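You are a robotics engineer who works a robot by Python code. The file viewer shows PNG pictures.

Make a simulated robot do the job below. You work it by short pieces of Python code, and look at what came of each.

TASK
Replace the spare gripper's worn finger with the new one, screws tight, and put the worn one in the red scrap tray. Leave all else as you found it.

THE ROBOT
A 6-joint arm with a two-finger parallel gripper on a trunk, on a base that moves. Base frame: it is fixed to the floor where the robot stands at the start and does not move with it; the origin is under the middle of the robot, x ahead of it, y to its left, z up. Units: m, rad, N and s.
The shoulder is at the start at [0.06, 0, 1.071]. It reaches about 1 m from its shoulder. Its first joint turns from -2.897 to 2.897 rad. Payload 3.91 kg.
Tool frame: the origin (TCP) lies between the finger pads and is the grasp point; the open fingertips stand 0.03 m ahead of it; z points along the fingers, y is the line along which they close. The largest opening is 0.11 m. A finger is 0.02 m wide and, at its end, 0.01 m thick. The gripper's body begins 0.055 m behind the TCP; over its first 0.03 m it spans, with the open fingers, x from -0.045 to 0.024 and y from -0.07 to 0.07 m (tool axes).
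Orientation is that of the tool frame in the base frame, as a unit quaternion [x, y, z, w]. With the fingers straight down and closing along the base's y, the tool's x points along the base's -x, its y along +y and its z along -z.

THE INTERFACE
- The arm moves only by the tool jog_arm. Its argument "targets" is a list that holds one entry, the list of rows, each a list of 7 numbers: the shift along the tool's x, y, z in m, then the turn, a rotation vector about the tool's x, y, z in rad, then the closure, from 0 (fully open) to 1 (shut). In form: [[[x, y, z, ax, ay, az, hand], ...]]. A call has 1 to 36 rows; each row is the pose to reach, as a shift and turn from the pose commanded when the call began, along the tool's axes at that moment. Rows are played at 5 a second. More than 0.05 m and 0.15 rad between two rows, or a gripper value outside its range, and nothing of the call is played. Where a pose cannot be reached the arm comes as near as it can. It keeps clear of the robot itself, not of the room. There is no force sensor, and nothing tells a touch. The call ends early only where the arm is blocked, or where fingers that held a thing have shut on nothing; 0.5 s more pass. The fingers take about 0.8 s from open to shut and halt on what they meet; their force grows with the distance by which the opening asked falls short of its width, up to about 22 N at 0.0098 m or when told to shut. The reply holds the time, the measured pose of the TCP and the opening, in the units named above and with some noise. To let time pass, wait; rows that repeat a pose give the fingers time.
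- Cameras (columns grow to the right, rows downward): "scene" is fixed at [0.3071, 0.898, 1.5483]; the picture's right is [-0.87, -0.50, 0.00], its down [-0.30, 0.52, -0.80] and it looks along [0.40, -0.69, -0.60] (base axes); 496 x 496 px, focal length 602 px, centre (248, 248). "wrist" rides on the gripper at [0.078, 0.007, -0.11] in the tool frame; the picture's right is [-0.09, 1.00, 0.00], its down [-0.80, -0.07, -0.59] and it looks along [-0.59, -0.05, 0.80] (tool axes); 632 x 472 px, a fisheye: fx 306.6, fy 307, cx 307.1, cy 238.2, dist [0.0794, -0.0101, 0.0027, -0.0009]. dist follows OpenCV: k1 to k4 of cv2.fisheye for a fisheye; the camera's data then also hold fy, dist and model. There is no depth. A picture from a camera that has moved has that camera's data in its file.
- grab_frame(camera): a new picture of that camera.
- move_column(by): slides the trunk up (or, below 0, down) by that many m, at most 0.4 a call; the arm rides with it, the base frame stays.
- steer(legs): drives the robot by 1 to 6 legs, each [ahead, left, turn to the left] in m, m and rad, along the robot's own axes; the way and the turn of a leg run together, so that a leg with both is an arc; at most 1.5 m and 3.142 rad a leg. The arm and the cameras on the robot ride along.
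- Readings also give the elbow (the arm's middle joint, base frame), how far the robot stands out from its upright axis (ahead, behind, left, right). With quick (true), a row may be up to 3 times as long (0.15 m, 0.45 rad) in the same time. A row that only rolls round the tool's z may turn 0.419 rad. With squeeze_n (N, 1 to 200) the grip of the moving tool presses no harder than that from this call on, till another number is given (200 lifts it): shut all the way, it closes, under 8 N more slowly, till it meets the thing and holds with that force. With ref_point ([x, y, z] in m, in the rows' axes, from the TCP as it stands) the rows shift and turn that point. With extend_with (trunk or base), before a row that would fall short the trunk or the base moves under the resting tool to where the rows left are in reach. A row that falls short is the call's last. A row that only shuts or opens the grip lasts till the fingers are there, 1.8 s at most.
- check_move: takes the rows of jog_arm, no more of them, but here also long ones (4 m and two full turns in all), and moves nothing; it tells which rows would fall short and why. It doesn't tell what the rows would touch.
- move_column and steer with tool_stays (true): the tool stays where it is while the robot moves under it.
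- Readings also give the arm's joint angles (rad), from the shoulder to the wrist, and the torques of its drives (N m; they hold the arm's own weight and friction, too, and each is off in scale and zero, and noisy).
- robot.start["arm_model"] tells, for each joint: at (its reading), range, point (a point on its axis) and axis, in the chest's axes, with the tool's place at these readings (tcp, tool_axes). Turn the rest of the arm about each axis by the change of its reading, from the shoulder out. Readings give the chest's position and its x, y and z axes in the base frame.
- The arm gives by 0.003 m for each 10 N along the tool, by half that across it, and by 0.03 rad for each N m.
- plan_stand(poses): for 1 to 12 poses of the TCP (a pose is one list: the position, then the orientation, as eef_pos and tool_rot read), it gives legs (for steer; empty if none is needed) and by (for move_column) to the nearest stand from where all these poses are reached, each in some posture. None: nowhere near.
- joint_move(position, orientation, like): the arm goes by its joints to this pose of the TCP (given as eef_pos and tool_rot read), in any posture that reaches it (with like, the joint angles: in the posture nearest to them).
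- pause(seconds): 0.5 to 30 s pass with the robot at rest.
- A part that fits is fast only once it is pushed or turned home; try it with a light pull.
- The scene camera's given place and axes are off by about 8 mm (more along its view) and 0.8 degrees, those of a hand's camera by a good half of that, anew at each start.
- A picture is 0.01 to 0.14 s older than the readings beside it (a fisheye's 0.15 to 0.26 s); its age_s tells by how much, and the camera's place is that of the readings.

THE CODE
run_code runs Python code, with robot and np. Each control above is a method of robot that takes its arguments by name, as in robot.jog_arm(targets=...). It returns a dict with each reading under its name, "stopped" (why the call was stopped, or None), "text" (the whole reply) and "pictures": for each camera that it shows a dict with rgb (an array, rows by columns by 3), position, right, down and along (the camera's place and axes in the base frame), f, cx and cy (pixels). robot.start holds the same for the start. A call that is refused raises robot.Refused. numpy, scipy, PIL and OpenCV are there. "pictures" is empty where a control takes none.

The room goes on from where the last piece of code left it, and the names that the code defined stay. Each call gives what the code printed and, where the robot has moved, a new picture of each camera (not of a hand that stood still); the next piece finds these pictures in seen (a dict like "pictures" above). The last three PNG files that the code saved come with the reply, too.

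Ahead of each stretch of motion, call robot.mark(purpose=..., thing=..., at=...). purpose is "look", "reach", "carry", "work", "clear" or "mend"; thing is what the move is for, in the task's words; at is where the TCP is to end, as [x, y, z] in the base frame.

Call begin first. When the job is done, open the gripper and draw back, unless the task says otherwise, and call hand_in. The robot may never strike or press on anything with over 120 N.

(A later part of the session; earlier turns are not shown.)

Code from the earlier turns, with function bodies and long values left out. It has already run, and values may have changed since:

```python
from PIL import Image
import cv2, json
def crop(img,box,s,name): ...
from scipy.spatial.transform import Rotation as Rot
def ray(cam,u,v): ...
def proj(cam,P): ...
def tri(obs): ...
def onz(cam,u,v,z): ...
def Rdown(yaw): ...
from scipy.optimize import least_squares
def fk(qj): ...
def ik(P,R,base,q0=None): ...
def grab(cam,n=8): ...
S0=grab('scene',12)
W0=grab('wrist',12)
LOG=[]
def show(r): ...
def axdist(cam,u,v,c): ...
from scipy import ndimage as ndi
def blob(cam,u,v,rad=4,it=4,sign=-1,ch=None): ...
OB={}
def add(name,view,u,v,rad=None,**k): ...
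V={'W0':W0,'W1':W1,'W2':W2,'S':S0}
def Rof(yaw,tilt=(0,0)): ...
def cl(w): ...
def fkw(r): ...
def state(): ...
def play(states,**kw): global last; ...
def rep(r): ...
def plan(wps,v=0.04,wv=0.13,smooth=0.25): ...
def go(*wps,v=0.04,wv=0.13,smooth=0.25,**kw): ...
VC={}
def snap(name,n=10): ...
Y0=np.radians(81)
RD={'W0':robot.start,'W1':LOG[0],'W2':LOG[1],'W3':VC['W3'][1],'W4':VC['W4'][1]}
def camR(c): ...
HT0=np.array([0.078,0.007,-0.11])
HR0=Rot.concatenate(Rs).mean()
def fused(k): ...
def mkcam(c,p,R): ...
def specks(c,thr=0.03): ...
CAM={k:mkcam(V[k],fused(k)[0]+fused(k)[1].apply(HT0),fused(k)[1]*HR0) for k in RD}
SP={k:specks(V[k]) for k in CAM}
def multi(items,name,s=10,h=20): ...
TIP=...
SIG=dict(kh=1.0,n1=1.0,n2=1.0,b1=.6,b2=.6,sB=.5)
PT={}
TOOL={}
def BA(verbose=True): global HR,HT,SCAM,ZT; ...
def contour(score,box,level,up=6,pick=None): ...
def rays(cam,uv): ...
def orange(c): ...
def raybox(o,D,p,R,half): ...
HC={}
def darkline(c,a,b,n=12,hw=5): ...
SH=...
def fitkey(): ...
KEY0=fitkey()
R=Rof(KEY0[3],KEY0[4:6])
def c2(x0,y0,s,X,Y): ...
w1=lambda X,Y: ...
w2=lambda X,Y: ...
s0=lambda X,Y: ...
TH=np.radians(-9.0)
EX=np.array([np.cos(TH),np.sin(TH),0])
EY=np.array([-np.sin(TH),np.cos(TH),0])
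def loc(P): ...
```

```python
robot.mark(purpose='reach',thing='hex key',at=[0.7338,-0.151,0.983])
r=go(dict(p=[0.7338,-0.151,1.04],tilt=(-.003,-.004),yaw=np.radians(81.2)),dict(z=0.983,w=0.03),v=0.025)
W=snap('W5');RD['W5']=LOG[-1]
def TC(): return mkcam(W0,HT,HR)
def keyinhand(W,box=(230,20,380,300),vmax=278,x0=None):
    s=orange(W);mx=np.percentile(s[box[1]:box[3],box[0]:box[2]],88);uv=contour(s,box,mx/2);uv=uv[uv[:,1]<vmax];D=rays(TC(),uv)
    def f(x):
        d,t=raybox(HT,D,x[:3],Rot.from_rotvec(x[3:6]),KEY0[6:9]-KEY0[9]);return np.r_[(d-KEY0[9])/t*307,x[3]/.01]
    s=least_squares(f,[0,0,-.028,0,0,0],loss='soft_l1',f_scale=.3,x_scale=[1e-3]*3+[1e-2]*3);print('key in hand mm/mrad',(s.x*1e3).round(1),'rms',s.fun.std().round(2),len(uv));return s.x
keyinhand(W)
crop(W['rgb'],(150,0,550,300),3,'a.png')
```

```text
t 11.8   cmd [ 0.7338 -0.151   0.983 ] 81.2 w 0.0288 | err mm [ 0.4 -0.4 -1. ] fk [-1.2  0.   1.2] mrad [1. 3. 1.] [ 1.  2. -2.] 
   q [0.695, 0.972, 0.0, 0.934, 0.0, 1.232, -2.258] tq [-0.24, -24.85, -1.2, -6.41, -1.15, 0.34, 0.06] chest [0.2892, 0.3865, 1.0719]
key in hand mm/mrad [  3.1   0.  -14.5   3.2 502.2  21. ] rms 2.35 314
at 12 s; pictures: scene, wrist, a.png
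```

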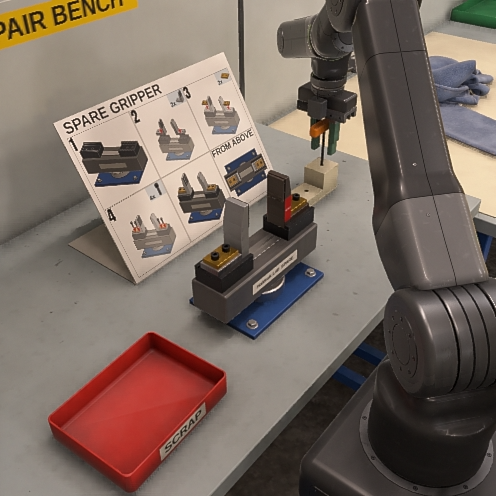

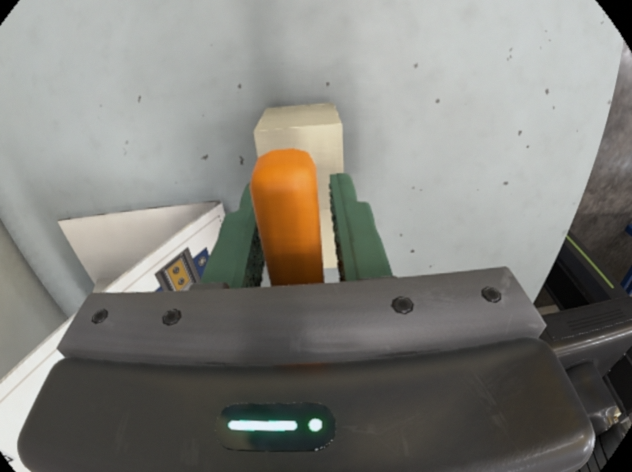

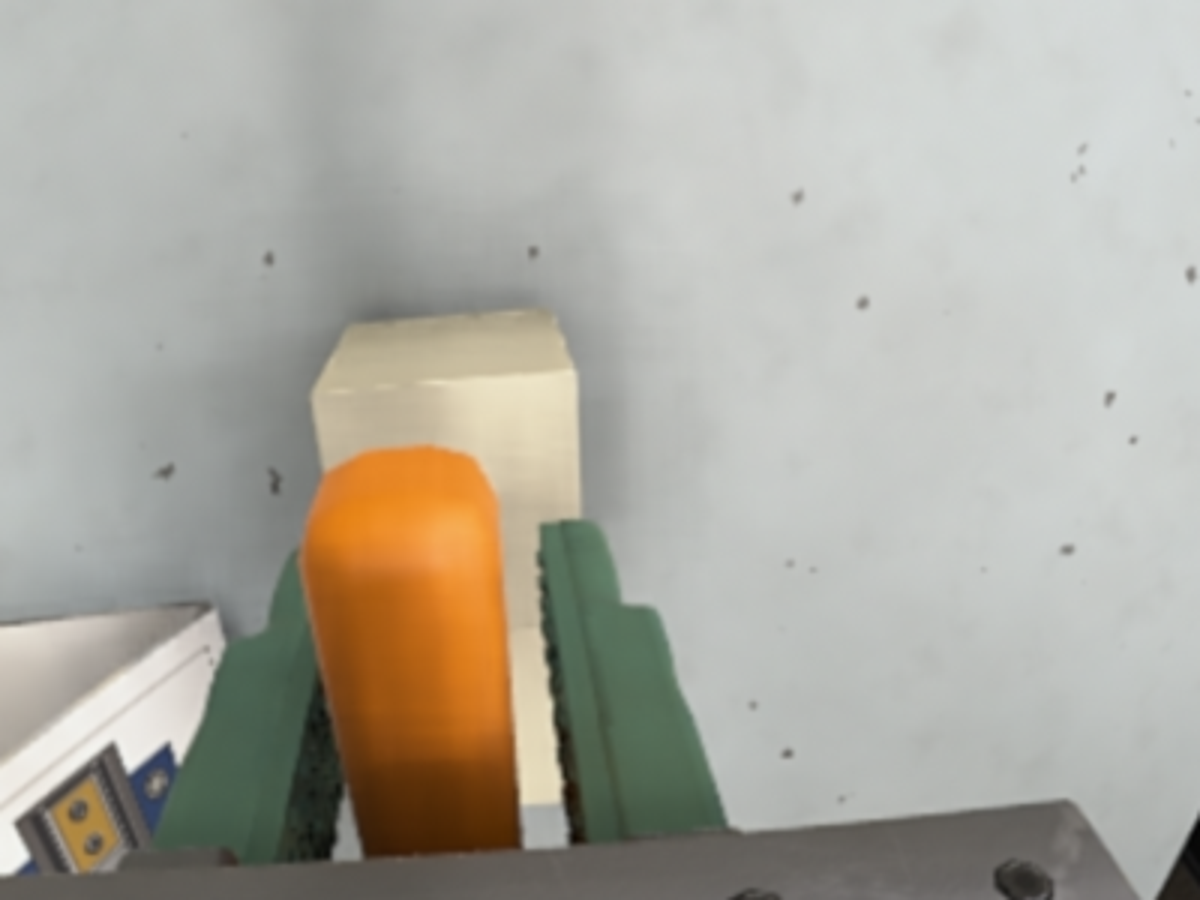

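```python
def edge(c,p,nn,hw=3,sig=0.6):
    key='_sm%g'%sig
    if key not in c: c[key]=[ndi.spline_filter(ndi.gaussian_filter(c['f32'][...,i].astype(float),sig)) for i in range(3)]
    s=np.arange(-hw,hw+.01,.1);q=np.array(p)+s[:,None]*nn
    pr=np.array([ndi.map_coordinates(g,[q[:,1],q[:,0]],order=3,prefilter=False) for g in c[key]]).T
    g=np.linalg.norm(np.gradient(pr,.1,axis=0),axis=1);i=g.argmax();lab,_=ndi.label(g>.7*g[i]);w=(g-.7*g[i])*(lab==lab[i])
    return np.array(p)+nn*(w@s)/w.sum(),(g[i] if 2<i<len(s)-3 else 0)
def refine(c,uv,hw=3):
    t=np.roll(uv,-3,0)-np.roll(uv,3,0);t/=np.linalg.norm(t,axis=1,keepdims=True)+1e-9
    o=[edge(c,p,np.array([-d[1],d[0]]),hw) for p,d in zip(uv,t)];return np.array([p for p,g in o if g>5])
def addview(k,tol=0.003):
    RD[k]=VC[k][1];p,R=fused(k);CAM[k]=mkcam(V[k],p+R.apply(HT),R*HR);SP[k]=specks(V[k]);tn=[n for n in PT if n[0]=='t'];TP=np.array([PT[n] for n in tn])
    Q=np.array([onz(CAM[k],u,v,ZT) for u,v,s in SP[k]]);d=Q[:,None]-TP[None];dn=np.linalg.norm(d,axis=2);j=dn.argmin(0);ok=dn.min(0)<.005;o=np.median(d[j,np.arange(len(tn))][ok],axis=0)
    dn=np.linalg.norm(d-o,axis=2);m=0
    for i,n in enumerate(tn):
        if dn[:,i].min()<0.0018: OB[n][k]=tuple(SP[k][dn[:,i].argmin(),:2]);m+=1
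    print(k,'matched',m,'off',(o*1e3).round(1))
def newspecks():
    un=[]
    for k in SP:
        used=[OB[n][k] for n in OB if k in OB[n]]
        for u,v,s in SP[k]:
            if s<.045 or s>.5 or any(abs(u-a)+abs(v-b)<1.5 for a,b in used): continue
            P=onz(CAM[k],u,v,ZT)
            if 0.989*P[0]-0.149*P[1]<0.465 or P[0]>1.15 or P[1]<-0.33 or P[1]>0.68: continue
            un.append((k,(u,v),P))
    done=set()
    for i,(k,p,P) in enumerate(un):
        if i in done: continue
        g={un[j][0]:j for j in range(i,len(un)) if np.linalg.norm(un[j][2]-P)<.0012}
        if len(g)>1:
            n='t%d'%(1000+len(OB));OB[n]={kk:un[j][1] for kk,j in g.items()};done|=set(g.values())
addview('W5');BA(False);newspecks();BA()
def ocont(W,box,vmax=278):
    f=W['f32'];s=(f[...,0]-f[...,2])/(f[...,0]+f[...,2]+20);uv=refine(W,contour(s,box,0.36));return uv[uv[:,1]<vmax]
for k in ['W1','W2','W3','W4','S']: HC[k]=refine(V[k],HC[k],2)
HC['W5']=ocont(V['W5'],(230,120,350,300));KEY0=fitkey()
p,R=TOOL['W5'];print('handle in tool',R.inv().apply(KEY0[:3]-p)*1e3,(R.inv()*Rof(KEY0[3],KEY0[4:6])).as_rotvec()*1e3,'hole',R.inv().apply(PT['kh']-p)*1e3)
```

```text
W5 matched 20 off [-1.  2.  0.]
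x [-5.2  2.7  4.6 -3.6  3.8  4.3 -1.4 -4.7 -2.2 -0.9 -4.3  8.7 -2.4 -0.5
 -0.1  0.9] 
sd [0.5 0.3 1.  1.1 1.2 1.4 2.5 2.  2.5 1.6 2.  1.5 1.1 0.2 0.7 0.3] ZT 0.8596274584502581
{'W0': 0.64, 'W1': 0.57, 'W2': 0.4, 'W3': 0.4, 'W4': 0.37, 'W5': 0.55, 'S': 0.7, 'tip': 0.41, 'z': 0.1, 'pr': 0.76, 'pose': 1.0}
W0 [ 0.3  0.  -0.2  0.4  0.3 -0.2]  
W1 [ 1.4  1.3  1.  -0.1 -0.3  0.4]  
W2 [-1.3 -0.5  0.1 -0.2 -0.  -0.4]  
W3 [-0.2 -1.3 -1.2 -0.8  0.7  0.7] vs cmd [ 0.7 -1.4 -0.4  1.2  4.2 -2.7]
W4 [-0.3  1.4  0.3  2.7  0.8 -0.4] vs cmd [-0.8  2.1  0.2  4.8  5.7 -2.4]
W5 [ 0.1 -0.9 -0.  -2.  -1.7  0.3] vs cmd [-0.2 -0.5  0.  -0.6  0.8 -0. ]
sA [0.6726 0.1027 0.9977]
sB [0.6766 0.1277 0.9985]
h1 [ 0.742  -0.0972  0.8817]
h2 [ 0.7479 -0.0596  0.8814]
n1 [1.0687 0.5113 0.8714]
n2 [1.0788 0.5363 0.8707]
kh [ 0.7333 -0.1491  0.9198]
b1 [0.6235 0.1325 0.8717]
b2 [0.6493 0.2943 0.872 ]
[ 0.7333 -0.1494  1.0114  1.4213  0.0032 -0.0073  0.0448  0.0088  0.0113
  0.0064] [81.4351458   0.18420829 -0.41852359] 0.17306652046456117
handle in tool [ -1.93063144   0.52158786 -28.42566497] [ 3.06169234 -7.40326021 -4.12092062] hole [-2.49890606  0.85023094 63.21814656]
at 12 s; pictures: none, as the robot has not moved
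```

```python
d=0.002*EY-0.0005*EX
s=state();s[:3]+=d;s2=s.copy();s2[6]=0
r=play([s,s2])
W=snap('W6');addview('W6');BA(False)
def keyinhand(W,x0=None,sig=(.01,.01,.001,.01,.01,.01)):
    x0=np.array([0,0,-.0284,0,0,0]) if x0 is None else x0
    uv=ocont(W,(230,100,350,300),235);D=rays(TC(),uv)
    def f(x):
        d,t=raybox(HT,D,x[:3],Rot.from_rotvec(x[3:6]),KEY0[6:9]-KEY0[9]);return np.r_[(d-KEY0[9])/t*307,(x-x0)/np.array(sig)]
    s=least_squares(f,x0,loss='soft_l1',f_scale=.5,x_scale=[1e-3]*3+[1e-2]*3);print('key in hand mm/mrad',(s.x*1e3).round(1),'rms',s.fun.std().round(2),len(uv));return s.x
keyinhand(V['W5']);keyinhand(W)
p,R=TOOL['W6'];print('hole in tool',R.inv().apply(PT['kh']-p)*1e3)
crop(W['rgb'],(150,0,550,300),3,'a.png')
```

```text
t 12.7   cmd [ 0.7336 -0.1489  0.983 ] 81.2 w 0.0176 | err mm [-0.4  1.7  0.2] fk [-0.7 -0.3  1.6] mrad [3. 4. 1.] [ 1.  2. -0.] 
   q [0.693, 0.969, 0.0, 0.939, 0.0, 1.23, -2.258] tq [-0.31, -25.31, -1.48, -5.91, -1.22, 0.33, 0.04] chest [0.2892, 0.3866, 1.0719]
W6 matched 25 off [-0.6  1.  -0. ]
key in hand mm/mrad [ -1.7   0.2 -28.6  15.6   0.4   7.7] rms 0.36 208
key in hand mm/mrad [  0.6  -0.4 -28.9  51.1  -2.1  21.7] rms 0.52 222
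hole in tool [ 0.32625379 -0.42929576 62.85831935]
at 13 s; pictures: scene, wrist, a.png
```

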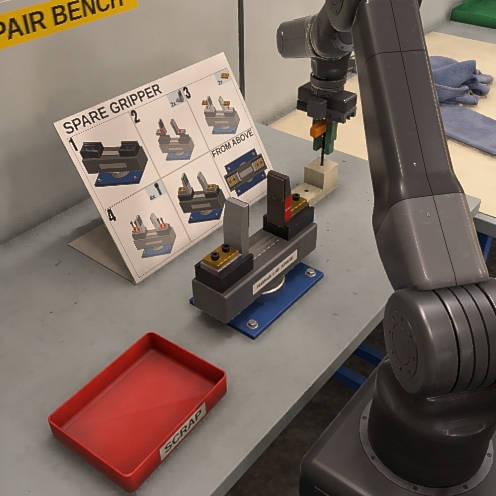

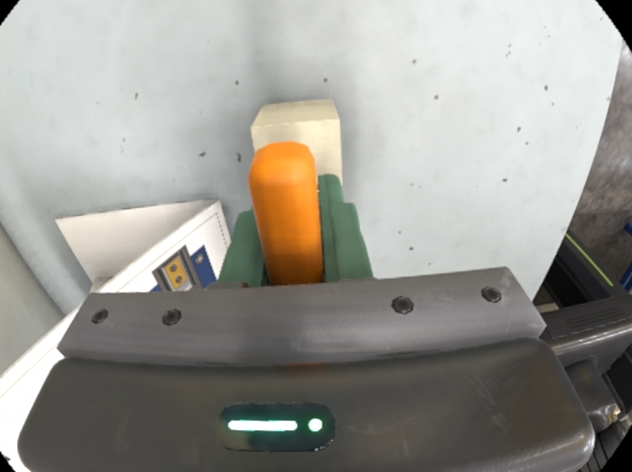

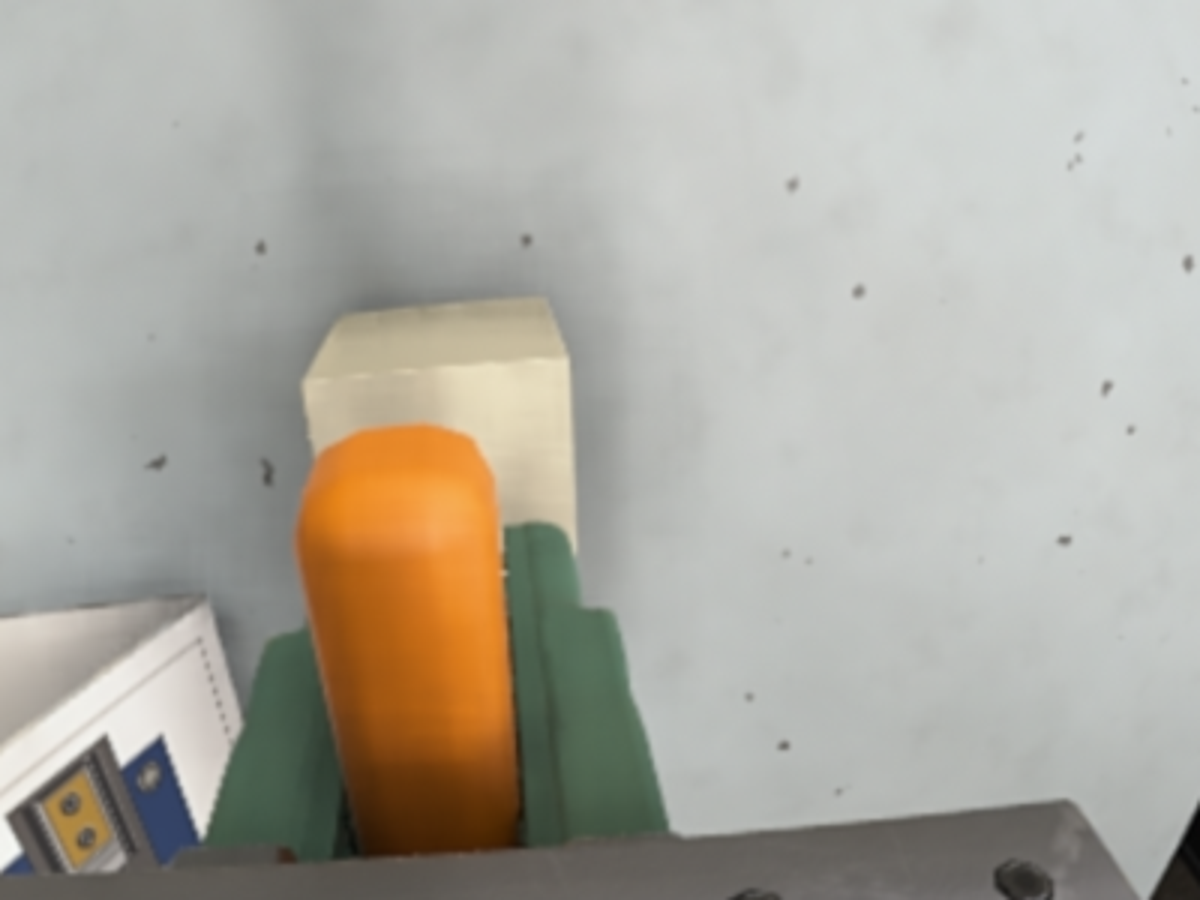

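```python
KEYGRASP=state();D=np.radians
robot.mark(purpose='carry',thing='hex key',at=[0.6726,0.1027,1.125])
r=go(dict(z=1.07,v=0.025),dict(p=[0.715,-0.06,1.14],yaw=D(10)),dict(p=[0.690,0.03,1.15],yaw=D(-95)),wv=0.145)
W=snap('W7');addview('W7')
crop(W['rgb'],(200,0,450,200),5,'a.png');crop(V['SW7']['rgb'],(250,60,350,230),6,'b.png')
```

```text
t 18.5   cmd [0.69 0.03 1.15] -95.0 w 0.0178 | err mm [0.8 1.  0.4] fk [-1.1  1.3  1.9] mrad [ 4. -0.  4.] [3. 0. 3.] 
   q [0.517, 0.45, 0.0, 1.33, 0.002, 1.358, 0.99] tq [-0.74, -16.44, -1.17, -6.91, -1.15, 0.36, 0.04] chest [0.2887, 0.3892, 1.0718]
W7 matched 7 off [-0.5  2.1  0. ]
at 18 s; pictures: scene, wrist, a.png, b.png
```

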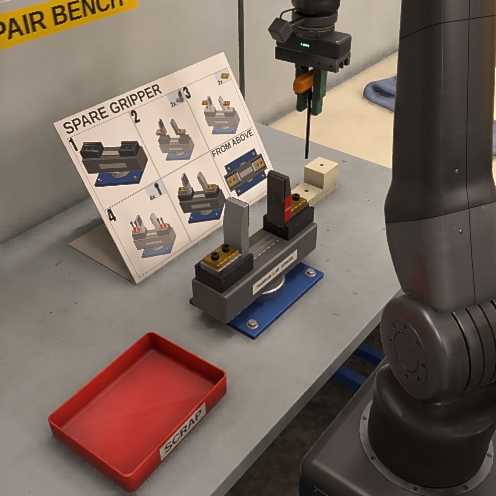

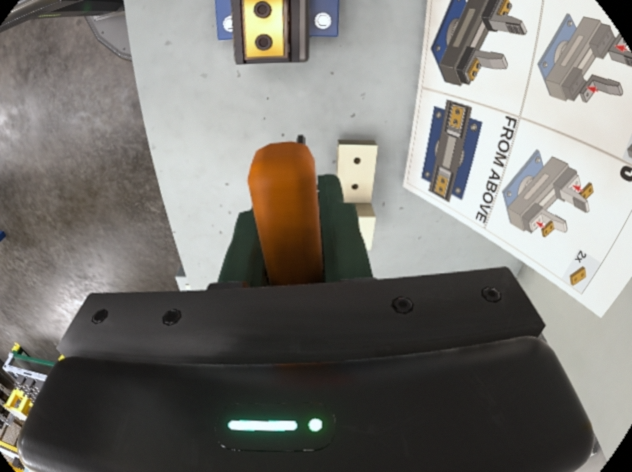

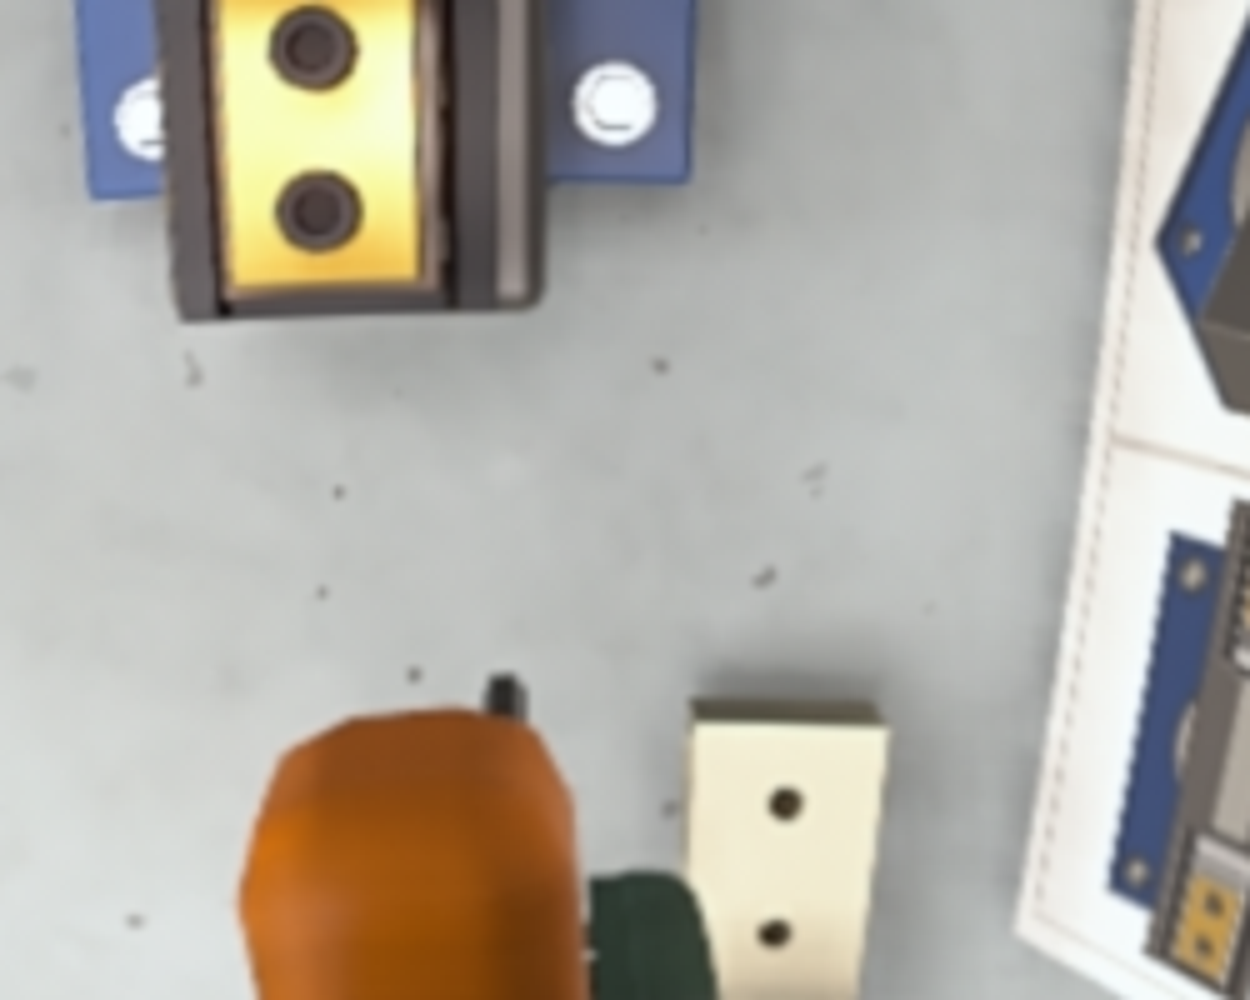

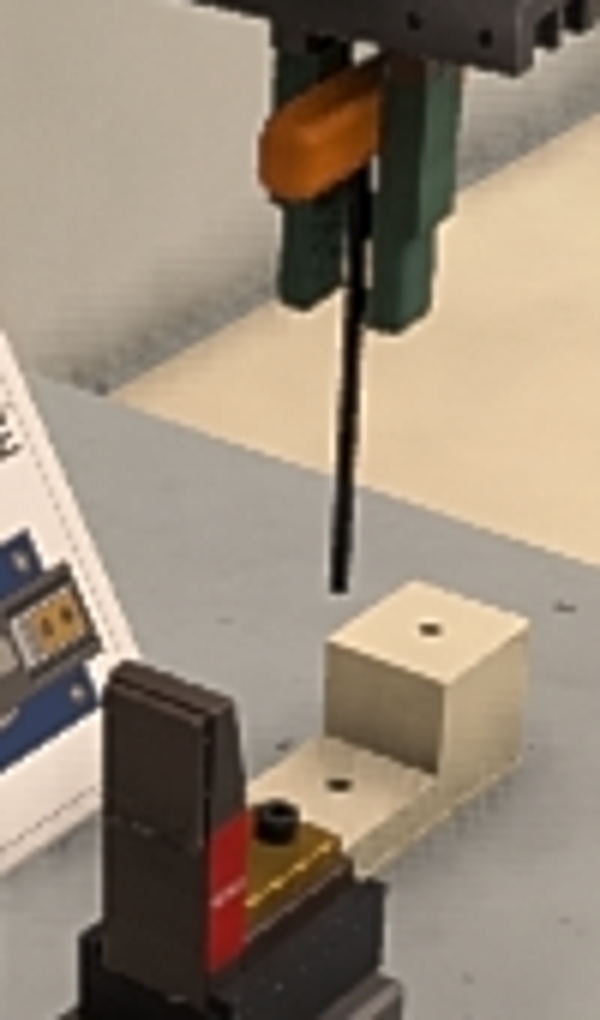

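```python
V['W7']=grab('wrist',40);W=V['W7']
def zoom(c,box,s,name,lo=None,hi=None,gam=1):
    f=c['f32'][box[1]:box[3],box[0]:box[2]];lo=f.min() if lo is None else lo;hi=f.max() if hi is None else hi
    a=cv2.resize(f,None,fx=s,fy=s,interpolation=cv2.INTER_LANCZOS4);a=(np.clip((a-lo)/(hi-lo),0,1)**gam*255).astype(np.uint8)
    if name: Image.fromarray(a).save(name)
    return a
Image.fromarray(np.hstack([zoom(W,(250,0,276,56),18,None,40,140),zoom(W,(287,110,315,166),18,None,20,200)])).save('a.png')
add('h1','W7',354.5,186,5);add('h2','W7',356.6,160.2,5);add('sA','W7',263.3,41.7,11,ch=0);OB['sB']['W7']=(262.2,9.0)
add('b3','W7',322.5,20.2,10,sign=1,ch=0);add('b3','W3',313,202,8,sign=1,ch=0);SIG['b3']=.6
OB['kh']['S']=blob(V['SW7'],321.3,164.3,3)
BA(False);newspecks();BA()
p,R=TOOL['W7'];tip=tri([(CAM['W7'],300.7,137.6),(SCAM,306.0,157.4)]);print(tip,R.inv().apply(tip[0]-p))
```

```text
x [-5.7  2.5  5.4 -3.2  5.   4.3 -0.6 -5.2 -3.5 -0.7 -3.9  8.7 -2.5 -0.6
 -0.2  0.7] 
sd [0.4 0.2 1.  1.  1.1 1.4 2.4 1.9 2.4 1.6 1.9 1.4 1.  0.2 0.7 0.2] ZT 0.8594948965982521
{'W0': 0.69, 'W1': 0.62, 'W2': 0.46, 'W3': 0.5, 'W4': 0.44, 'W5': 0.45, 'W6': 0.39, 'W7': 1.12, 'S': 0.71, 'tip': 0.45, 'z': 0.1, 'pr': 0.74, 'pose': 1.09}
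W0 [ 0.4  0.3 -0.3  0.5  0.1 -0.5]  
W1 [ 1.2  1.4  1.3 -0.5 -0.1 -0.5]  
W2 [-1.4 -0.3  0.4 -0.4  0.5 -1.4]  
W3 [ 0.1 -1.2 -1.3 -0.7  1.1 -0.3] vs cmd [ 1.  -1.3 -0.5  1.3  4.6 -3.6]
W4 [-0.3  1.7  0.4  2.7  0.9 -0.7] vs cmd [-0.7  2.4  0.3  4.8  5.8 -2.8]
W5 [ 0.1 -0.6  0.3 -2.  -1.7 -0. ] vs cmd [-0.3 -0.2  0.3 -0.7  0.9 -0.4]
W6 [ 0.1 -0.5 -0.9  0.6 -0.6 -0.4] vs cmd [-0.8  0.5  0.1  2.7  3.3 -0.3]
W7 [-0.2 -0.8 -0.   0.1 -0.5  4.3] vs cmd [-0.4  0.6  1.3  3.5 -0.6  7. ]
sA [0.673  0.1031 0.9969]
sB [0.6772 0.1281 0.9975]
h1 [ 0.7418 -0.0966  0.8818]
h2 [ 0.7476 -0.0592  0.8817]
n1 [1.0672 0.5102 0.8725]
n2 [1.0772 0.535  0.8719]
kh [ 0.7334 -0.1485  0.9195]
b1 [0.6237 0.1328 0.8716]
b2 [0.6494 0.2944 0.8719]
b3 [0.7284 0.116  0.8705]
(array([0.6897, 0.0308, 1.0333]), [0.0001, 0.0001]) [ 6.22431842e-05 -4.25901594e-04  1.17995272e-01]
at 18 s; pictures: a.png
```

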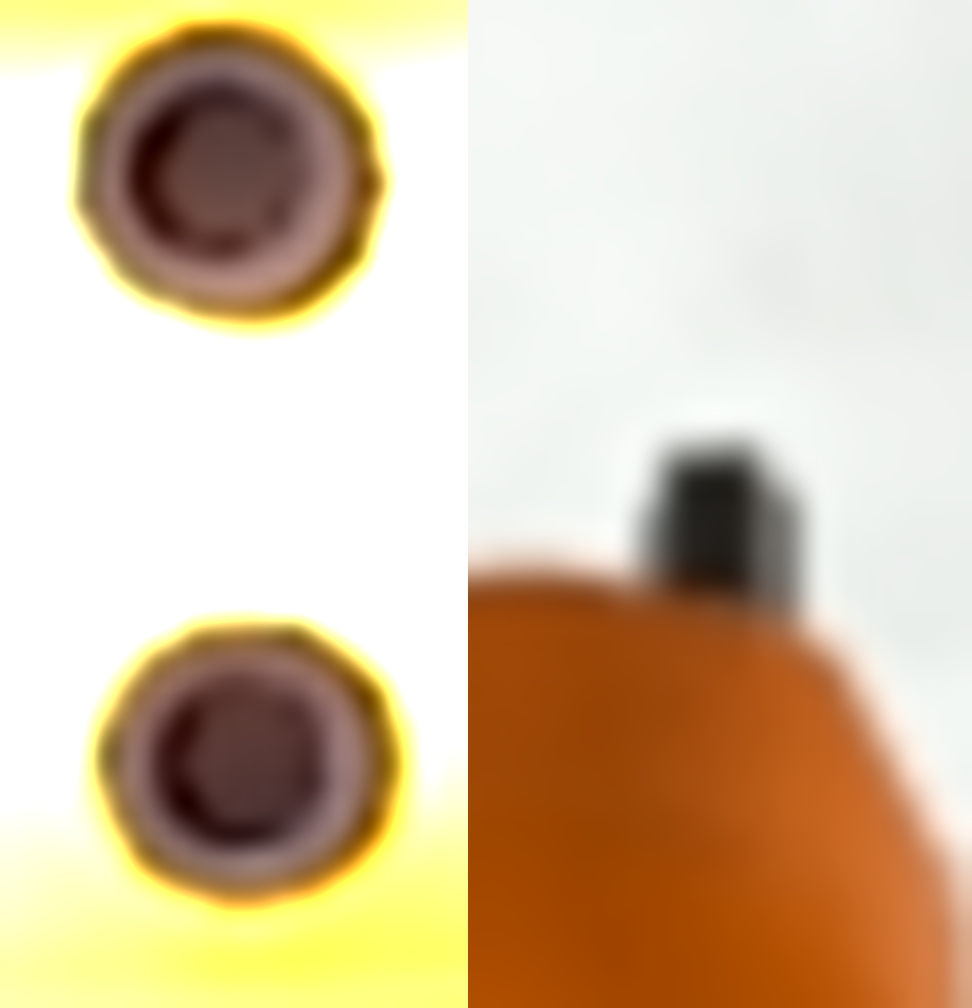

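```python
def ortho(k,P,half=(.01,.01),res=1e-4,z=None,img=None,cam=None):
    xs=np.arange(-half[0],half[0]+res/2,res);ys=np.arange(half[1],-half[1]-res/2,-res);X,Y=np.meshgrid(xs,ys)
    Q=np.array([P[0],P[1],P[2] if z is None else z])+X.reshape(-1,1)*EX+Y.reshape(-1,1)*EY;uv=proj(CAM[k] if cam is None else cam,Q);f=V[k]['f32'] if img is None else img
    return np.dstack([ndi.map_coordinates(f[...,i],[uv[:,1],uv[:,0]],order=3,mode='nearest').reshape(X.shape) for i in range(3)])
def harm(k,P,z,rs=np.arange(2.0,7.1,.5)):
    a=np.linspace(0,2*np.pi,120,endpoint=False);g=V[k]['f32']@[.3,.59,.11]
    for r_ in rs:
        uv=proj(CAM[k],np.c_[P[0]+r_*1e-3*np.cos(a),P[1]+r_*1e-3*np.sin(a),np.full(120,z)]);pr=ndi.map_coordinates(g,[uv[:,1],uv[:,0]],order=3,mode='nearest');h=(pr*np.exp(6j*a)).mean()*2
        print(' r',r_,'mean',pr.mean().round(1),'amp',abs(h).round(2),'bright at deg',(np.degrees(np.angle(h))/6%60).round(0))
def topc(k,u,v,z):return onz(CAM[k],u,v,z)
cA=topc('W7',250+243/18-.5,762/18-.5,1.001);cB=topc('W7',250+222/18-.5,170/18-.5,1.001);print(cA,cB)
harm('W7',cA,1.001,np.arange(2,5,.4));print();harm('W7',cB,1.001,np.arange(2,5,.4))
def st(a,lo,hi): return (np.clip((a-lo)/(hi-lo),0,1)*255).astype(np.uint8)
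Image.fromarray(np.hstack([st(ortho('W7',c,(.008,.008),3e-5)@[.3,.59,.11],45,100) for c in (cA,cB)])).save('a.png')
```

```text
[0.6734 0.1033 1.001 ] [0.6777 0.1279 1.001 ]
 r 2.0 mean 63.5 amp 0.39 bright at deg 55.0
 r 2.4 mean 60.3 amp 0.97 bright at deg 54.0
 r 2.8 mean 57.7 amp 1.55 bright at deg 55.0
 r 3.1999999999999997 mean 59.9 amp 1.69 bright at deg 55.0
 r 3.5999999999999996 mean 68.5 amp 1.15 bright at deg 55.0
 r 3.9999999999999996 mean 79.2 amp 0.46 bright at deg 55.0
 r 4.3999999999999995 mean 86.2 amp 0.18 bright at deg 52.0
 r 4.799999999999999 mean 87.0 amp 0.26 bright at deg 16.0

 r 2.0 mean 68.7 amp 0.39 bright at deg 52.0
 r 2.4 mean 64.9 amp 1.03 bright at deg 50.0
 r 2.8 mean 60.9 amp 1.8 bright at deg 51.0
 r 3.1999999999999997 mean 61.7 amp 1.83 bright at deg 52.0
 r 3.5999999999999996 mean 69.3 amp 1.3 bright at deg 55.0
 r 3.9999999999999996 mean 80.3 amp 0.95 bright at deg 57.0
 r 4.3999999999999995 mean 88.5 amp 0.67 bright at deg 0.0
 r 4.799999999999999 mean 89.3 amp 0.64 bright at deg 4.0
at 18 s; pictures: a.png
```

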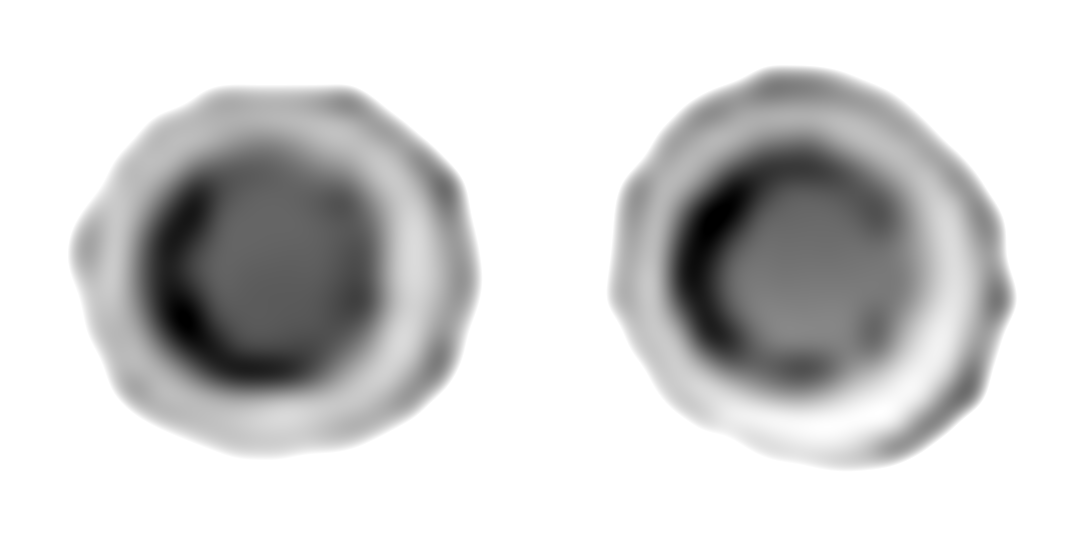

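```python
r=go(dict(p=[0.6735,0.1025,1.135],yaw=D(-150),tilt=(-.003,-.002)),dict(z=1.123,yaw=D(-156),v=.01))
W=snap('W8',20);addview('W8')
zoom(W,(250,95,350,175),12,'a.png',0,230,.8);zoom(V['SW8'],(270,160,320,220),16,'b.png',0,230,.8)
```

```text
t 21.8   cmd [0.6735 0.1025 1.123 ] -156.0 w 0.0178 | err mm [-0.7 -0.3  0.1] fk [-1.2  0.8  1.2] mrad [-6.  4.  2.] [-2.  2.  2.] 
   q [0.405, 0.344, 0.0, 1.559, -0.005, 1.236, 2.169] tq [-0.82, -14.0, -1.13, -6.71, -1.34, 0.2, 0.07] chest [0.2886, 0.3895, 1.0718]
W8 matched 20 off [-0.5  0.8 -0. ]
at 22 s; pictures: scene, wrist, a.png, b.png
```

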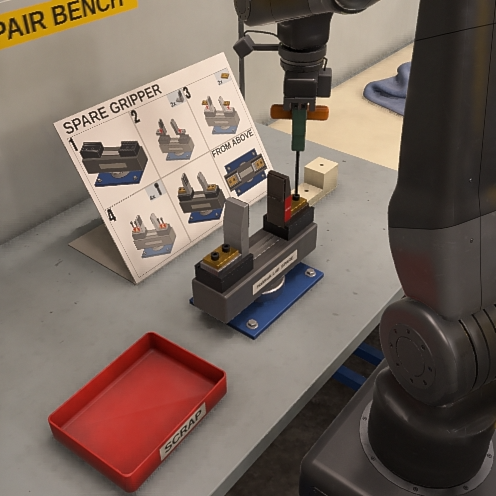

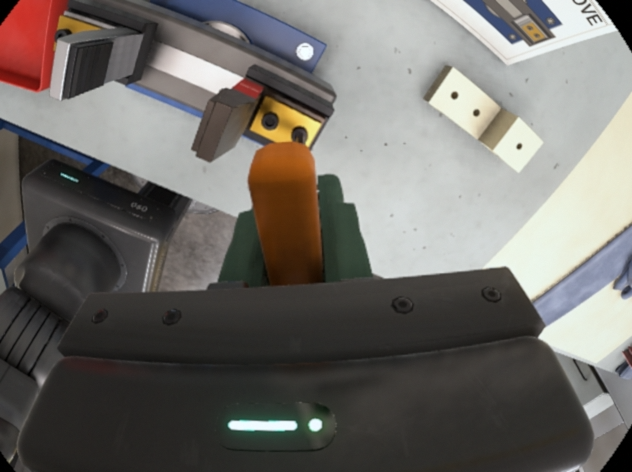

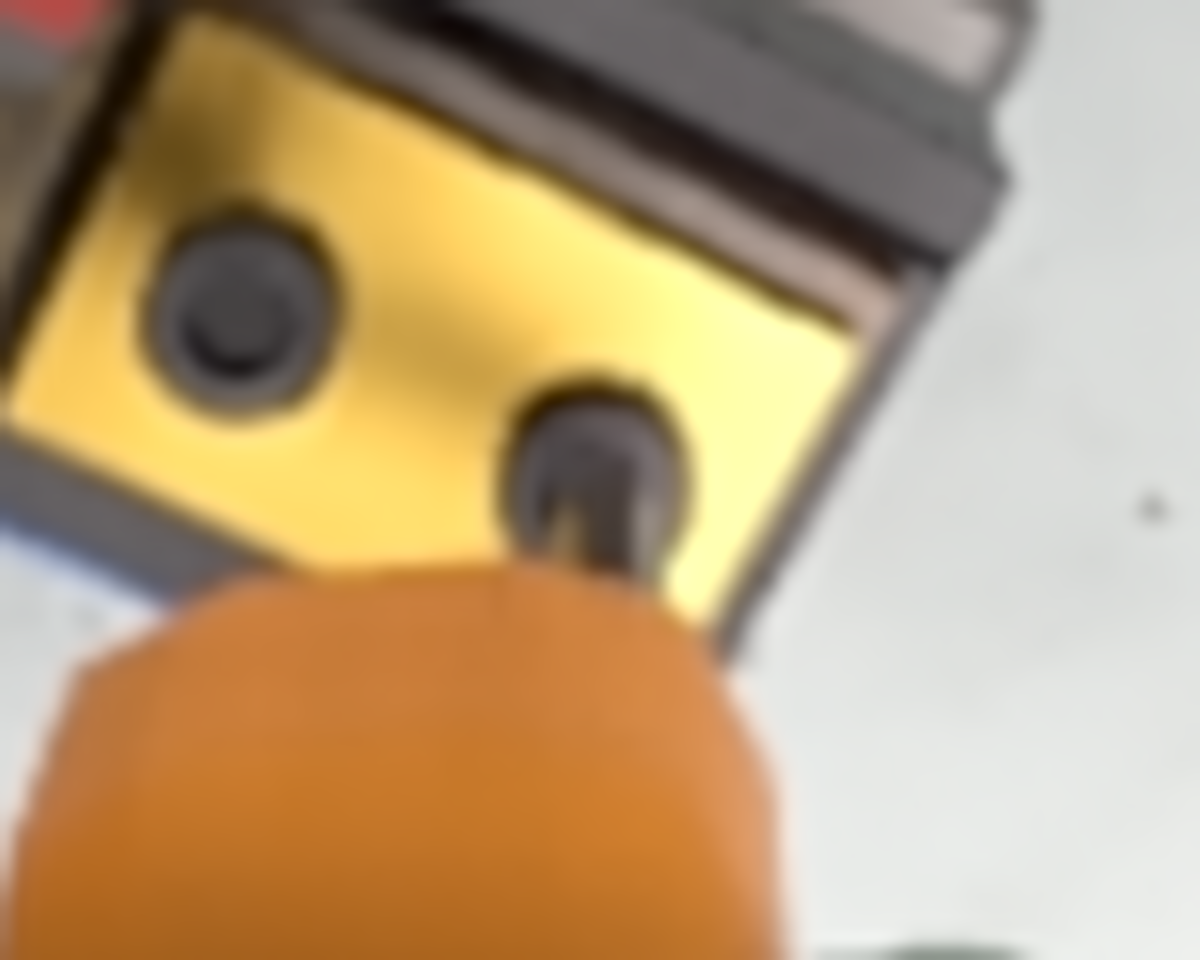

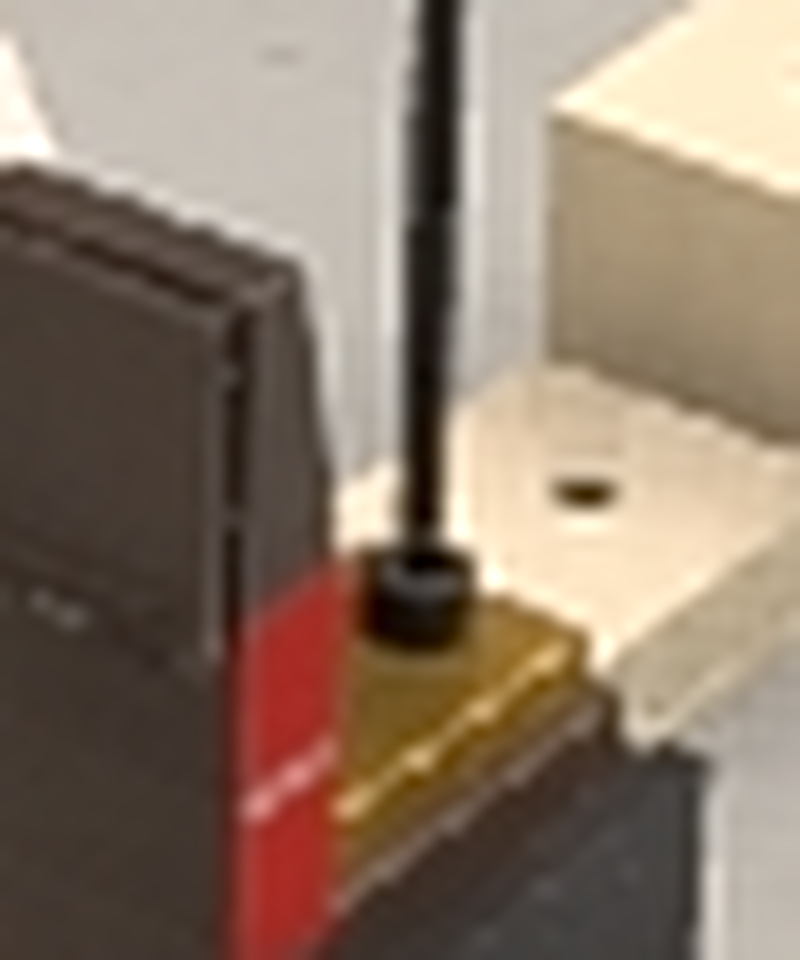

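```python
import inspect
def screwc(k,u,v,rad,vmax=1e9):
    a=np.linspace(0,2*np.pi,36,endpoint=False)
    for it in range(2):
        pts=np.array([p for p,g in [edge(V[k],np.array([u,v])+rad*np.array([np.cos(t),np.sin(t)]),np.array([np.cos(t),np.sin(t)]),2.5) for t in a] if g>12 and p[1]<vmax and p[1]>.5])
        (u,v),ax,an=cv2.fitEllipse(pts.astype(np.float32));rad=np.mean(ax)/2
    print(k,round(u,2),round(v,2),np.round(ax,1),len(pts));return (u,v)
OB['sB']['W8']=screwc('W8',269.6,120.3,8.6);OB['sA']['W8']=screwc('W8',299,134.5,8.3,139.5)
for k,rad in [('W1',5.8),('W2',6.2),('W7',8.5)]:
    for n in ('sA','sB'): OB[n][k]=screwc(k,*OB[n][k],rad)
add('h1','W8',476,112.7,5);add('h2','W8',453.5,95,5);add('kh','W8',518.6,146,4.5);add('b3','W8',304.5,51,10,sign=1,ch=0)
for k in ('W0','W1','W2'): OB['kh'].pop(k)
SIG.update(kh=.25,sB=.25)
def BA(verbose=True):
    global HT,HR,ZT,SCAM,XB
    views=list(RD);names=[n for n in OB if len(OB[n])>=2];F={k:fused(k) for k in views}
    P0=np.array([PT[n] if n in PT else (onz(CAM[list(OB[n])[0]],*list(OB[n].values())[0],0.86) if n[0]=='t' else tri([(CAM[k],*p) for k,p in OB[n].items()])[0]) for n in names]);ist=np.array([n[0]=='t' for n in names])
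    per={k:([i for i,n in enumerate(names) if k in OB[n]]) for k in views+['S']}
    uv={k:np.array([OB[names[i]][k] for i in per[k]]) for k in per};sg={k:np.array([SIG.get(names[i],.2) for i in per[k]])[:,None] for k in per}
    def unpack(x):
        ht=HT0+x[0:3];hr=HR0*Rot.from_rotvec(x[3:6]);cams={'S':mkcam(S0,S0['position']+x[6:9],camR(S0)*Rot.from_rotvec(x[9:12]))};T={}
        for j,k in enumerate(views):
            y=x[16+6*j:22+6*j];p=F[k][0]+y[:3];R=Rot.from_rotvec(y[3:])*F[k][1];T[k]=(p,R);cams[k]=mkcam(V[k],p+R.apply(ht),R*hr)
        return ht,hr,cams,T,P0+x[16+6*len(views):].reshape(-1,3)
    def res(x,parts=False):
        ht,hr,cams,T,P=unpack(x);o={}
        for k in per:
            if len(per[k]):
                e=(proj(cams[k],P[per[k]])-uv[k])/sg[k];n=np.linalg.norm(e,axis=1,keepdims=True);o[k]=(e/np.sqrt(np.sqrt(1+(n/1.5)**2))).ravel()
        c=mkcam(W0,ht,hr);Tp=np.array(TIP)
        o['tip']=((proj(c,np.c_[Tp[:,0]*(.01+x[13]),Tp[:,1]*(Tp[:,2]/2+x[15]),np.full(len(Tp),.03+x[14])])-Tp[:,3:])/0.7).ravel()
        o['z']=(P[ist,2]-0.86-x[12])/0.0001
        o['pr']=np.r_[x[:3]/.004,x[3:6]/.008,x[6:9]/.01,x[9:12]/.014,x[13]/.001,x[14]/.0007,x[15]/.0005]
        o['pose']=(x[16:16+6*len(views)].reshape(-1,6)/([.0009]*3+[.0014]*2+[.003])).ravel()
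        return o if parts else np.concatenate(list(o.values()))
    x0=np.zeros(16+6*len(views)+3*len(names));x0[:3]=HT-HT0;x0[3:6]=(HR0.inv()*HR).as_rotvec();x0[6:9]=SCAM['position']-S0['position'];x0[9:12]=(camR(S0).inv()*camR(SCAM)).as_rotvec()
    s=least_squares(res,x0,x_scale=1e-3,max_nfev=14)
    HT,HR,cams,T,P=unpack(s.x);CAM.update(cams);TOOL.update(T);PT.update(dict(zip(names,P)));ZT=0.86+s.x[12];SCAM=cams['S']
    if verbose:
        print('x',(s.x[:16]*1e3).round(1),'ZT',ZT)
        print({k:round(float(np.sqrt(np.mean(v**2))),2) for k,v in res(s.x,True).items()})
        for j,k in enumerate(views):
            if k in VC: print(k,'vs cmd',(np.r_[T[k][0]-VC[k][0][:3],(T[k][1]*Rof(VC[k][0][3],VC[k][0][4:6]).inv()).as_rotvec()]*1e3).round(1))
        print({n:PT[n].round(4).tolist() for n in names if n[0]!='t'})
BA(False);newspecks();BA()
TIPUV=(300.55,138.0)
def tipw(k,L=0.118):
    o,d=ray(TC(),*TIPUV);t=o+d*(L-o[2])/d[2];p,R=TOOL[k];return p+R.apply(t),t
print(tipw('W8'),loc(tipw('W8')[0]))
l=darkline(V['SW8'],(297,160),(296,188),15,4);pf=np.polyfit(l[:,1],l[:,0],1);uvA=proj(SCAM,[*PT['sA'][:2],1.005]);print(np.polyval(pf,uvA[1]),uvA,proj(SCAM,tipw('W8')[0]),proj(SCAM,PT['sA']))
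```

```text
W8 269.69 120.58 [17.4 18.7] 36
W8 299.05 134.97 [16.8 18.7] 25
W1 280.35 141.97 [11.3 12.3] 36
W1 302.46 143.23 [11.2 12.2] 36
W2 324.04 96.43 [11.9 12.7] 36
W2 347.48 95.1 [11.9 13.1] 36
W7 263.34 41.85 [16.5 17.7] 36
W7 262.18 9.36 [16.9 18.1] 29
x [-5.6  2.6  5.1 -3.1  4.8  3.4 -1.4 -4.5 -3.2 -0.6 -4.2  8.6 -0.6 -0.6
 -0.2  0.8] ZT 0.8593650700833584
{'W0': 0.75, 'W1': 0.66, 'W2': 0.48, 'W3': 0.49, 'W4': 0.5, 'W5': 0.47, 'W6': 0.4, 'W7': 0.6, 'W8': 0.44, 'S': 0.73, 'tip': 0.48, 'z': 0.12, 'pr': 0.74, 'pose': 1.01}
W3 vs cmd [ 0.7 -1.2 -0.5  1.7  4.4 -3.7]
W4 vs cmd [-0.8  2.4  0.3  5.1  5.8 -3.3]
W5 vs cmd [-0.4 -0.1  0.2 -0.9  0.5 -1.1]
W6 vs cmd [-0.9  0.5 -0.   3.   3.2 -1.1]
W7 vs cmd [-0.4  0.5  1.   4.  -0.2 15.4]
W8 vs cmd [ 0.  -0.2  1.  -3.7  3.1  0.6]
{'sA': [0.6725, 0.1031, 0.9974], 'sB': [0.6766, 0.1279, 0.9982], 'h1': [0.7418, -0.0966, 0.8813], 'h2': [0.7476, -0.059, 0.8812], 'n1': [1.0687, 0.5122, 0.871], 'n2': [1.0788, 0.5372, 0.8703], 'kh': [0.7336, -0.1484, 0.9195], 'b1': [0.6235, 0.1331, 0.8714], 'b2': [0.6492, 0.2948, 0.8718], 'b3': [0.7275, 0.1165, 0.8703]}
(array([0.67318117, 0.10195   , 1.00598904]), array([-2.63294015e-05, -4.84637112e-04,  1.18000000e-01])) [ 9.000e-01 -1.000e+00  1.006e+03]
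295.73521461142013 [295.8430159  192.64367081] [295.78491038 191.72758136] [295.67065901 196.44987617]
at 22 s; pictures: none, as the robot has not moved
```

```python
robot.mark(purpose='work',thing='outer screw of the worn finger',at=[0.6728,0.1036,1.1145])
r=go(dict(p=[0.6728,0.1036,1.121],n=1),dict(z=1.1145,v=.002),smooth=.1)
def look(k,n=12,box=(260,100,340,160)):
    W=snap(k,n);a=zoom(W,box,10,None,0,230,.8);b=zoom(V['S'+k],(276,170,316,220),12,None,0,230,.8);Image.fromarray(np.hstack([a,b[:a.shape[0]]])).save('a.png');return W
def pnp(k,extra=None,verbose=True):
    RD[k]=VC[k][1];p0,R0=fused(k);del RD[k];CAM[k]=mkcam(V[k],p0+R0.apply(HT),R0*HR)
    sp=specks(V[k]);tn=[n for n in PT if n[0]=='t'];TP=np.array([PT[n] for n in tn]);P=[];U=[]
    if len(sp):
        Q=np.array([onz(CAM[k],u,v,ZT) for u,v,s in sp]);d=Q[:,None]-TP[None];dn=np.linalg.norm(d,axis=2);j=dn.argmin(0);ok=dn.min(0)<.006
        if ok.sum():
            o=np.median(d[j,np.arange(len(tn))][ok],axis=0);dn=np.linalg.norm(d-o,axis=2);ok=dn.min(0)<.0022;P=list(TP[ok]);U=list(sp[dn.argmin(0)[ok],:2])
    for a,b in (extra or []):P.append(a);U.append(b)
    P=np.array(P);U=np.array(U)
    def f(y):
        R=Rot.from_rotvec(y[3:])*R0;c=mkcam(V[k],p0+y[:3]+R.apply(HT),R*HR);e=(proj(c,P)-U)/.2;n=np.linalg.norm(e,axis=1,keepdims=True)
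        return np.r_[(e/np.sqrt(np.sqrt(1+(n/1.5)**2))).ravel(),y/([.001]*3+[.0015]*2+[.004])]
    s=least_squares(f,np.zeros(6),x_scale=1e-3);y=s.x;R=Rot.from_rotvec(y[3:])*R0;TOOL[k]=(p0+y[:3],R);CAM[k]=mkcam(V[k],p0+y[:3]+R.apply(HT),R*HR)
    if verbose: print(k,'n',len(P),'rms',s.fun.std().round(2),'vs cmd',(np.r_[TOOL[k][0]-VC[k][0][:3],(R*Rof(VC[k][0][3],VC[k][0][4:6]).inv()).as_rotvec()]*1e3).round(1))
W=look('A1');pnp('A1');print('tip',loc(tipw('A1')[0]));screwc('A1',300,136,8.6,139.5);keyinhand(V['W8']);keyinhand(W)
```

```text
t 23.1   cmd [0.6728 0.1036 1.1145] -156.0 w 0.0178 | err mm [-1.3  0.1  0.8] fk [-0.9  0.9  1.6] mrad [-6.  4.  2.] [-5.  5.  2.] 
   q [0.401, 0.351, 0.0, 1.576, -0.009, 1.213, 2.175] tq [-0.16, -14.52, -1.23, -6.09, -0.92, 0.13, 0.01] chest [0.2885, 0.3895, 1.0718]
A1 n 19 rms 0.64 vs cmd [ 0.  -0.3  1.9 -4.9  5.   1.5]
tip [-2.000e-01 -3.000e-01  9.984e+02]
A1 300.53 137.15 [17.2 17.8] 21
key in hand mm/mrad [  9.   -0.8 -27.   50.8 -54.4  31.6] rms 7.78 331
key in hand mm/mrad [  8.8  -0.2 -28.2  39.6 -68.8  12.5] rms 6.8 329
at 23 s; pictures: scene, wrist, a.png
```

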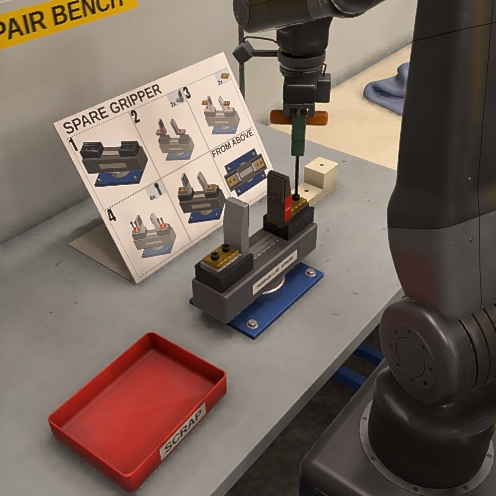

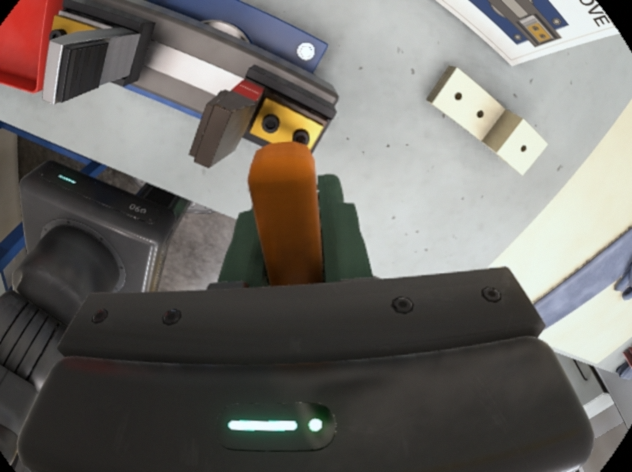

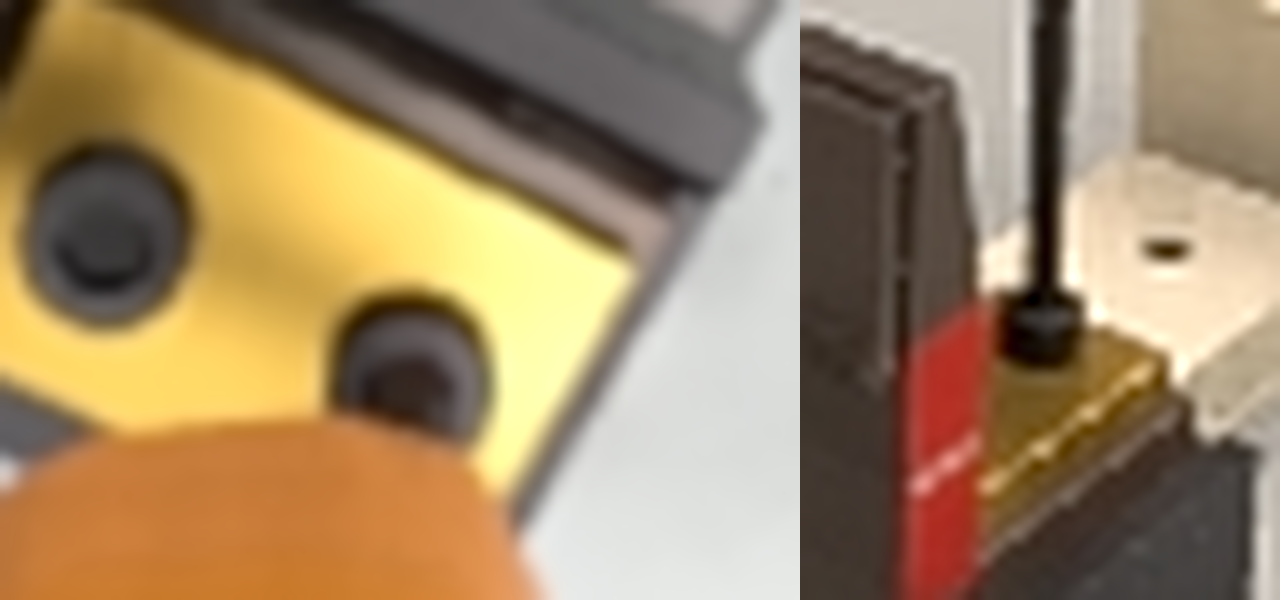

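```python
r=go(dict(dp=[-.0002,-.0003,-.0018],tilt=(.001,-.004),n=2),dict(yaw=D(-120),wv=.09),smooth=.1)
W=look('A2');pnp('A2');print('tip',loc(tipw('A2')[0]));screwc('A2',300,137,8.6,139.5)
```

```text
t 25.4   cmd [0.6726 0.1033 1.1127] -120.0 w 0.0178 | err mm [-1.6  0.   2.6] fk [-1.1  0.7  3.6] mrad [-3.  0. -4.] [-3.  1. -6.] 
   q [0.407, 0.351, 0.0, 1.574, 0.0, 1.213, 1.545] tq [-0.15, -12.88, -1.2, -4.9, -0.72, 0.2, 0.11] chest [0.2884, 0.3897, 1.0718]
A2 n 1 rms 1.0 vs cmd [-3.4  1.   3.1 -1.8  1.7 -7.3]
tip [-3.600e+00  8.000e-01  9.978e+02]
A2 300.66 137.92 [17.  18.5] 21
at 25 s; pictures: scene, wrist, a.png
```

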